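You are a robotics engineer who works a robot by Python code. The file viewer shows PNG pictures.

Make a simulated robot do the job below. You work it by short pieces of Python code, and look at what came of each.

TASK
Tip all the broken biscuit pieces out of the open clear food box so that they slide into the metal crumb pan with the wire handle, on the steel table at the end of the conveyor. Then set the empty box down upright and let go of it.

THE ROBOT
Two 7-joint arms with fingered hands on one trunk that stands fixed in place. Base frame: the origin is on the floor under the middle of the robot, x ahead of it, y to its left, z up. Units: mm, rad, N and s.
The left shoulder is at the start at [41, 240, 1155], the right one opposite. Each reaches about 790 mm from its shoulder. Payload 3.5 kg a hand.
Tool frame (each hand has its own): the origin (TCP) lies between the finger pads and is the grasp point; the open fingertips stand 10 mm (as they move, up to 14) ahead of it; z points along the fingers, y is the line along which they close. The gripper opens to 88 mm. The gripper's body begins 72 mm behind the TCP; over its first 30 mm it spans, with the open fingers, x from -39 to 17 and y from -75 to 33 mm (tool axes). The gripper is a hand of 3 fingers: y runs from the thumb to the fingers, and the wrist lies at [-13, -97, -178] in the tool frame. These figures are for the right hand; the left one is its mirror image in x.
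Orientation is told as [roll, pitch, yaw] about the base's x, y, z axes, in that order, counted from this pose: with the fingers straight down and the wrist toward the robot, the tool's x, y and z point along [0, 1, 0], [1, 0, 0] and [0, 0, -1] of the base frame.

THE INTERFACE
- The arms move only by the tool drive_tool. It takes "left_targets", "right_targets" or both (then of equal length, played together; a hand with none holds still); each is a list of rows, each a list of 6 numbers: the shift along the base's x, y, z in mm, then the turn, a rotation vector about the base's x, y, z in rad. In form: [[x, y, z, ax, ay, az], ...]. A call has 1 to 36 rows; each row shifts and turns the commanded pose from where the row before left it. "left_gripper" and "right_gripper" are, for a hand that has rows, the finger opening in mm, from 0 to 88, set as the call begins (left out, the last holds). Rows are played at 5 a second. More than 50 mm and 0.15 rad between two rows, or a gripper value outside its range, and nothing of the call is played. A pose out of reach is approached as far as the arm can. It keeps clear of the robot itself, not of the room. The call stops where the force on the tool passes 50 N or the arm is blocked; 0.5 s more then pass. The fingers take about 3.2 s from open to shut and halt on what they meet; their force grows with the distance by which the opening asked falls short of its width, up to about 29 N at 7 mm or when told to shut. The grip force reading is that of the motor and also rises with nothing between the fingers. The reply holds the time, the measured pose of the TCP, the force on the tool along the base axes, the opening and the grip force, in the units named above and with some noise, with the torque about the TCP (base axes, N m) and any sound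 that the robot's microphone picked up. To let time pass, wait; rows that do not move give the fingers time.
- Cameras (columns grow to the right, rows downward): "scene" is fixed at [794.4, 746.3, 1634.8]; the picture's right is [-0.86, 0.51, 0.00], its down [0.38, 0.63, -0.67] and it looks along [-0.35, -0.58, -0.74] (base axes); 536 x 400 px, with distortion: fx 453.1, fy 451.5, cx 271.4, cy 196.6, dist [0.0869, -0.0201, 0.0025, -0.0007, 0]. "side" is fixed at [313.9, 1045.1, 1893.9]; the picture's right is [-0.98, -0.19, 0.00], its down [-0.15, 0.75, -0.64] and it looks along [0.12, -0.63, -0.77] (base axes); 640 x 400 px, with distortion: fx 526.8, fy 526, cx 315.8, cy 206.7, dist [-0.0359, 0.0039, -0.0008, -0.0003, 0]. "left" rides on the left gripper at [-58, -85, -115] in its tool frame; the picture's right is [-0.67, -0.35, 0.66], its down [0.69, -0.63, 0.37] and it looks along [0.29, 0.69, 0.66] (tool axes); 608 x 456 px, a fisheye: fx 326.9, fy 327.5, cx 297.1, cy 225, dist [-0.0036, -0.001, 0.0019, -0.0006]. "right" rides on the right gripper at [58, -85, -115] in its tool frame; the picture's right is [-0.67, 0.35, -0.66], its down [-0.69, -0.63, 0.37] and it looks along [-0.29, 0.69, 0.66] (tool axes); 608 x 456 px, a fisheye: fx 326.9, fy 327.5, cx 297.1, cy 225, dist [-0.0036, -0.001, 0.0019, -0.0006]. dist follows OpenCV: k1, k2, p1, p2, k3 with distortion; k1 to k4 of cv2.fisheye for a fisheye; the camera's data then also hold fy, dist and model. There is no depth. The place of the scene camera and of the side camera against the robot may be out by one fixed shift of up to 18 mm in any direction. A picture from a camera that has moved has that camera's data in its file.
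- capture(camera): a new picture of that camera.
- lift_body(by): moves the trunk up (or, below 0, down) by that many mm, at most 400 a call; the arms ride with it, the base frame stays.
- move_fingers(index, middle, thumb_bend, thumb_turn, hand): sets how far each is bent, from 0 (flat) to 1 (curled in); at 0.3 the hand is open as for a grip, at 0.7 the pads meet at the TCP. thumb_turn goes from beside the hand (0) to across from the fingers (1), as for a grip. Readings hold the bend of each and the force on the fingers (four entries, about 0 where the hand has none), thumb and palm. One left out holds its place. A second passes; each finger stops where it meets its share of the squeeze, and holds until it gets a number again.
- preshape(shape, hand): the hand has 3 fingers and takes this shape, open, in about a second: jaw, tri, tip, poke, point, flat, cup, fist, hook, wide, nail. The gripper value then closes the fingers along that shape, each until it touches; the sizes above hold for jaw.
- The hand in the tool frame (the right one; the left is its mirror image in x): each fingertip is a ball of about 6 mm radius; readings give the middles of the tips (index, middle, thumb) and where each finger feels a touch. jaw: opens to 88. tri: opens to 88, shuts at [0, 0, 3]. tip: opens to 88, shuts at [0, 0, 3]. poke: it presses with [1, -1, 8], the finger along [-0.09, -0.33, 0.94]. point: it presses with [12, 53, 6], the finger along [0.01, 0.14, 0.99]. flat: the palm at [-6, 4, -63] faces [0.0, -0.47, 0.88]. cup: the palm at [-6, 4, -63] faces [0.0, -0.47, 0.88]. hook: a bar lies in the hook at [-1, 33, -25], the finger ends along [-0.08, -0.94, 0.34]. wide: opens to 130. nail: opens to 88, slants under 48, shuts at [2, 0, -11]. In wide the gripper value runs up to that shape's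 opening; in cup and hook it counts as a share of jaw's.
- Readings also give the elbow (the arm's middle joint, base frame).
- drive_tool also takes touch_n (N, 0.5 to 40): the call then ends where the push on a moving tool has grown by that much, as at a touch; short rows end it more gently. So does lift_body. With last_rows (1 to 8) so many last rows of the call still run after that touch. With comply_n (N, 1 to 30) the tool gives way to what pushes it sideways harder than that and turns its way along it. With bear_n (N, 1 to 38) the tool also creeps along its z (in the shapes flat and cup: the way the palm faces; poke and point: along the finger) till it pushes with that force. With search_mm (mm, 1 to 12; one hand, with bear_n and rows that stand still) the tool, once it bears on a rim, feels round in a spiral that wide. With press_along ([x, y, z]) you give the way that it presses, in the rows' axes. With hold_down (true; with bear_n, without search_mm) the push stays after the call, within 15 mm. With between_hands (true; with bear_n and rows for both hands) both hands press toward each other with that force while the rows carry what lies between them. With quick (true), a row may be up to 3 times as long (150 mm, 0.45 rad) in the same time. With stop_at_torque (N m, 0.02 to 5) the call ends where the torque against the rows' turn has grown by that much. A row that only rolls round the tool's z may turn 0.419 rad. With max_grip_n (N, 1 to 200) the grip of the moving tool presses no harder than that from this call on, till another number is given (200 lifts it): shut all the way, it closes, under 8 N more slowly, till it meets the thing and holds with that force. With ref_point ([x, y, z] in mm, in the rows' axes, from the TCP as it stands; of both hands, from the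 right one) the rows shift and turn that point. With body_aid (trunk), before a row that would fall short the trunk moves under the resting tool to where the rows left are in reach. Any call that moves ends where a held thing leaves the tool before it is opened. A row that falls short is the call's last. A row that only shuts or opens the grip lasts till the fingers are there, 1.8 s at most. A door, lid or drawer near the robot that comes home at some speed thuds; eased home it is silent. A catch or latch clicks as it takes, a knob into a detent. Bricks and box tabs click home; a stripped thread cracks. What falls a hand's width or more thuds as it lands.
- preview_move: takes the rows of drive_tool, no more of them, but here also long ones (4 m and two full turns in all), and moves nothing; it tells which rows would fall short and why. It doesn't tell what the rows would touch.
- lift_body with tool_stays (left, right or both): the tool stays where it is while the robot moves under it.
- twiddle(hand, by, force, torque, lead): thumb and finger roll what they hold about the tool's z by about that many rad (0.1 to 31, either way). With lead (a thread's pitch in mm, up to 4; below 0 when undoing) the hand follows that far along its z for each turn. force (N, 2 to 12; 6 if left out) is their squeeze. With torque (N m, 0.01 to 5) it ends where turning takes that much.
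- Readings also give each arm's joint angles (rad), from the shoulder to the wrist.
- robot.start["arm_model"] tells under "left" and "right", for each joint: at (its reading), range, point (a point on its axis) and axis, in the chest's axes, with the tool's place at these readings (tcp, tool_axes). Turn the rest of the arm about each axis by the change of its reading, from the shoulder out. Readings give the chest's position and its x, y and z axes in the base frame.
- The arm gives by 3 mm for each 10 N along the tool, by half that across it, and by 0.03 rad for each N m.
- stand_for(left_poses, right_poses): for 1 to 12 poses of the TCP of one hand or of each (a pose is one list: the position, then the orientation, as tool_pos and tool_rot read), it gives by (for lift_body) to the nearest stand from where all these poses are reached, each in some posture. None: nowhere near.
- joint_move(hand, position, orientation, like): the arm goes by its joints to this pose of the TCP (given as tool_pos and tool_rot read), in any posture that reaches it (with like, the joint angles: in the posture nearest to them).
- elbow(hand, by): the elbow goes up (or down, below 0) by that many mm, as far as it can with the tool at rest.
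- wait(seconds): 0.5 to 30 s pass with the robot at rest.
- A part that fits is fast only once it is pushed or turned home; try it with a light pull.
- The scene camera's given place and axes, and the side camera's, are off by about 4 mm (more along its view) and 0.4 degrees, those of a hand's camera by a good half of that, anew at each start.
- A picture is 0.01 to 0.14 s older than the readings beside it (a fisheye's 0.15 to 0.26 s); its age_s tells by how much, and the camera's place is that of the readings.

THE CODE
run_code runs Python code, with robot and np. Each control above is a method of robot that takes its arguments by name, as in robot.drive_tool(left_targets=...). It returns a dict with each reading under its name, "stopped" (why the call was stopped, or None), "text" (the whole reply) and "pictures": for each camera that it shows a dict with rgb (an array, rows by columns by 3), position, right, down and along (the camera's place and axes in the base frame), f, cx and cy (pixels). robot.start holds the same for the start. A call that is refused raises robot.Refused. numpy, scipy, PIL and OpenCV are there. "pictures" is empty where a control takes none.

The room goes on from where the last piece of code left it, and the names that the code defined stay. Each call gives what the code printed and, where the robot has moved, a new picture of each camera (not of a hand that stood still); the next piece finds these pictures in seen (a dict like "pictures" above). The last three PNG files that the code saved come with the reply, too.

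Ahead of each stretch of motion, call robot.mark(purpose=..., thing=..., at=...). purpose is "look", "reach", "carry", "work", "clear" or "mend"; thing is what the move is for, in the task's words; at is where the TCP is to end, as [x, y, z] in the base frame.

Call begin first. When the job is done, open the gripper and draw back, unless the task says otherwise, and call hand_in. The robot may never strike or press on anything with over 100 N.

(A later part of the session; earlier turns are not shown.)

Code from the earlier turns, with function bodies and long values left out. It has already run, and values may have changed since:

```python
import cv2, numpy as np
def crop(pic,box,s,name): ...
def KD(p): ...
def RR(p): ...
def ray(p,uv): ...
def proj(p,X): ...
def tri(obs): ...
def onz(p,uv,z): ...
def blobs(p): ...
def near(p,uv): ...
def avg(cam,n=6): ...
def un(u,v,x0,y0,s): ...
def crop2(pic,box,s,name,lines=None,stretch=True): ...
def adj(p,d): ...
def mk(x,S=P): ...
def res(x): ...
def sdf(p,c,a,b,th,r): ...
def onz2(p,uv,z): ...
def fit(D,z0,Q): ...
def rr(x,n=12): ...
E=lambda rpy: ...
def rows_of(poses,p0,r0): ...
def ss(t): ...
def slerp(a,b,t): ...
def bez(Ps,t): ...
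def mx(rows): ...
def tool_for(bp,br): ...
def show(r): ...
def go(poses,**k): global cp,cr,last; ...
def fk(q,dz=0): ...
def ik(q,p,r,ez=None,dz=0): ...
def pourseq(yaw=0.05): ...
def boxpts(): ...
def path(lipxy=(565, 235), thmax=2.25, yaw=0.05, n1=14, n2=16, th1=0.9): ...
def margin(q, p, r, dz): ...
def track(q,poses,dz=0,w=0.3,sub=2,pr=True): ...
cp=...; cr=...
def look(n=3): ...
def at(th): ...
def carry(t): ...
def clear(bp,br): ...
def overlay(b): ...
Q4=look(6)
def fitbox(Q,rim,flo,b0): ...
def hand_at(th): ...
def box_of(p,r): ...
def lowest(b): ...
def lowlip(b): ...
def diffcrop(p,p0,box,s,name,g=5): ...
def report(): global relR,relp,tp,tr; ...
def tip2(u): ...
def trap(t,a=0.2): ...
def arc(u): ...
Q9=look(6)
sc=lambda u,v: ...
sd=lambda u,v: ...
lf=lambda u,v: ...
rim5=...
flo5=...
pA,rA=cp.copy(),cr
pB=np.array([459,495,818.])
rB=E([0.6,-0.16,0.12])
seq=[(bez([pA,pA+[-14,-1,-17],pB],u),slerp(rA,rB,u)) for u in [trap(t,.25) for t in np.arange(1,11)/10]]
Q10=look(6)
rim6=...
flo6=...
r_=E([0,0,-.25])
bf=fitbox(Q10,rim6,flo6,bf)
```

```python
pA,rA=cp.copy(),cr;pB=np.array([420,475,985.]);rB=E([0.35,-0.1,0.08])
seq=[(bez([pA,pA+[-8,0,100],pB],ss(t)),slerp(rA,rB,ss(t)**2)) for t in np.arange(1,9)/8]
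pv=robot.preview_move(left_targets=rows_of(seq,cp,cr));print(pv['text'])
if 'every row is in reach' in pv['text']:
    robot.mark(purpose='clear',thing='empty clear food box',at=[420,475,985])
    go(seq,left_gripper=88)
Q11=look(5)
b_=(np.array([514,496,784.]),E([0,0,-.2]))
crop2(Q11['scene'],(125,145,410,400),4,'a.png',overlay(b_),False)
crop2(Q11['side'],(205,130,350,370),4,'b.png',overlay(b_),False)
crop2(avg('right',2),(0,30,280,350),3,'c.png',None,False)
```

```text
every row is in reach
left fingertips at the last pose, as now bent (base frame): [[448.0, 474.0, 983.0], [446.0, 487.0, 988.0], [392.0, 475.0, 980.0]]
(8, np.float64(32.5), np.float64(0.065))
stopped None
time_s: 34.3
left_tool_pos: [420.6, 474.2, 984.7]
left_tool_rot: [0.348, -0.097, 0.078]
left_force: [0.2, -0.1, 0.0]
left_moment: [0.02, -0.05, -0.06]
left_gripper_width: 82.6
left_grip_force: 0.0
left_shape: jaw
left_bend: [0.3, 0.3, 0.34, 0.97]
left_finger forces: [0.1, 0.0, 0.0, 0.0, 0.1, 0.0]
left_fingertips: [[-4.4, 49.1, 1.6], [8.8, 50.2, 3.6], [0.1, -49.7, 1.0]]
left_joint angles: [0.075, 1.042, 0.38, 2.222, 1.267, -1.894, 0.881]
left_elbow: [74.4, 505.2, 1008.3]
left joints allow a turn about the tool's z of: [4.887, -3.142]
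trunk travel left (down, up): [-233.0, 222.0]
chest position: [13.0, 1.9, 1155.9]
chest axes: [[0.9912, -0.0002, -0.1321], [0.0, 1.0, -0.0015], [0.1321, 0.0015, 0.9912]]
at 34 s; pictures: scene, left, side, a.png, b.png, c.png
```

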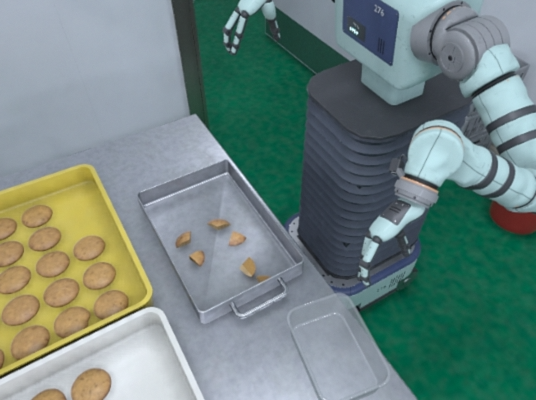

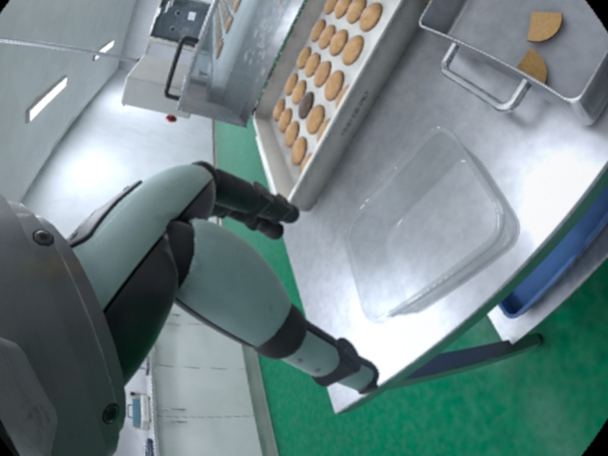

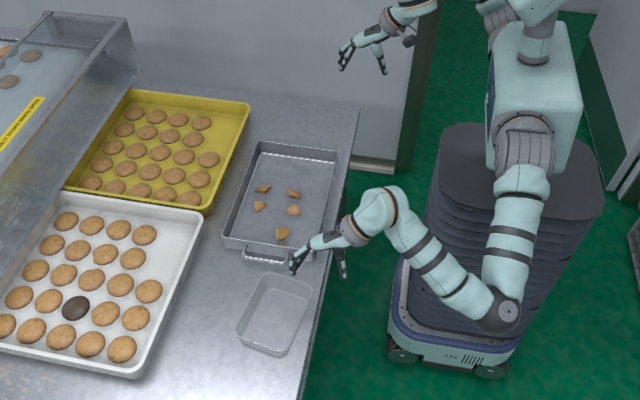

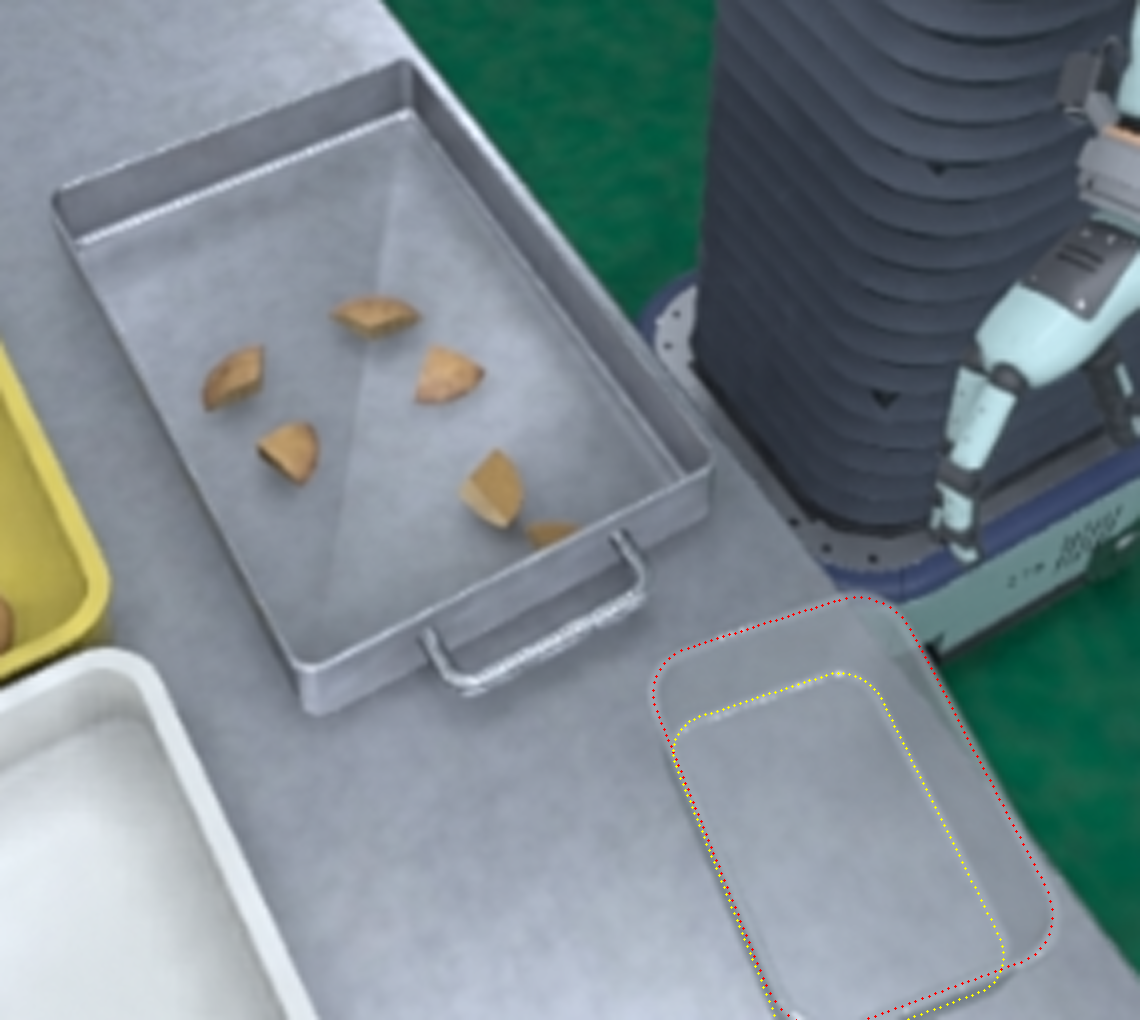

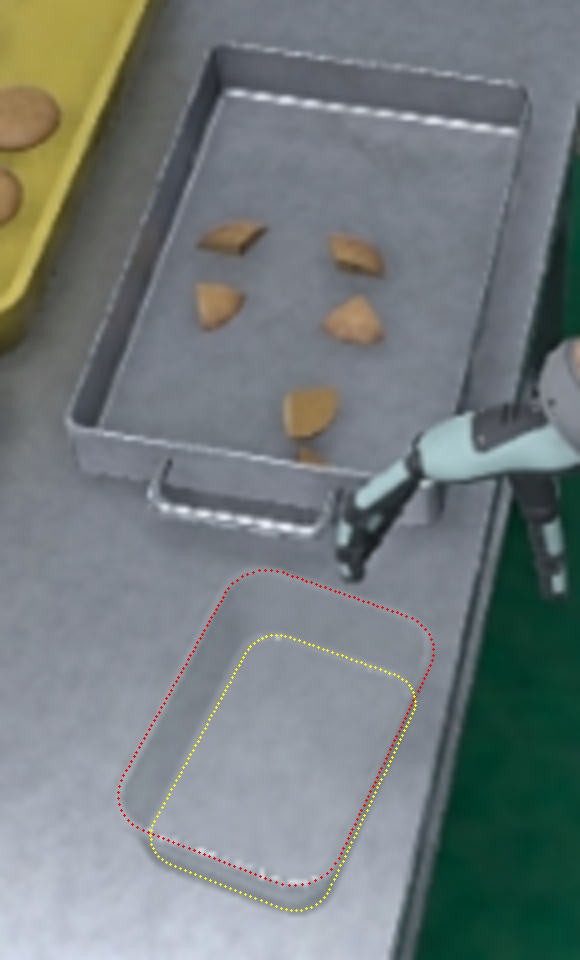

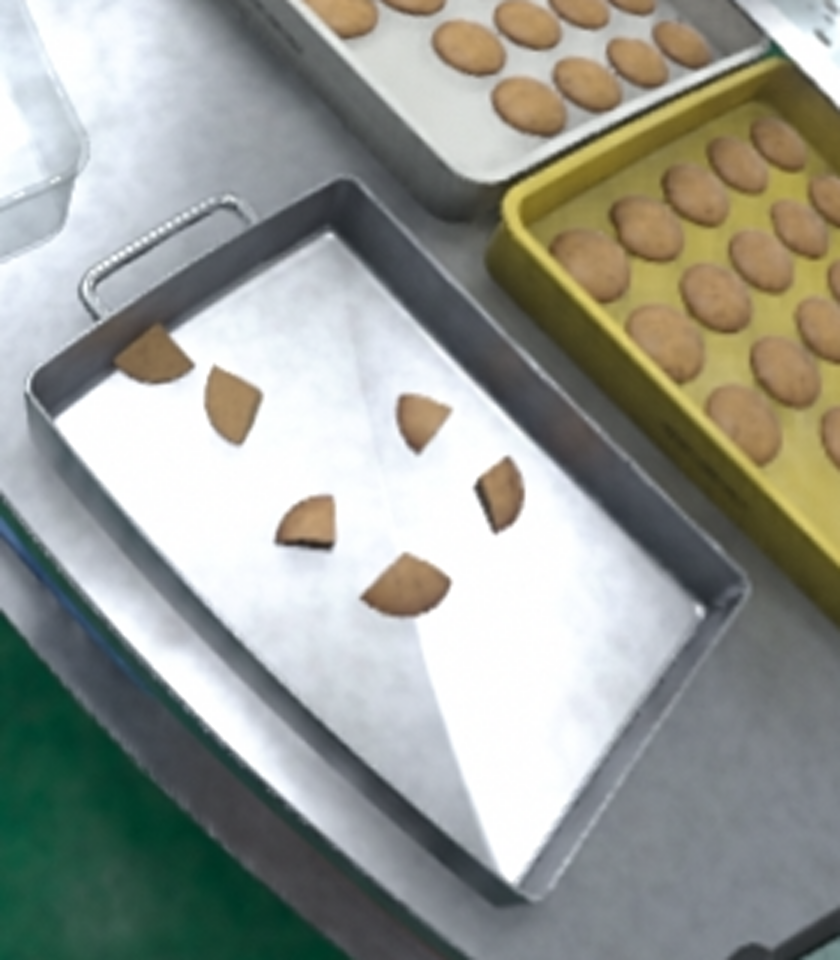

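Request:
hand_in()

```text
Handed in.
```

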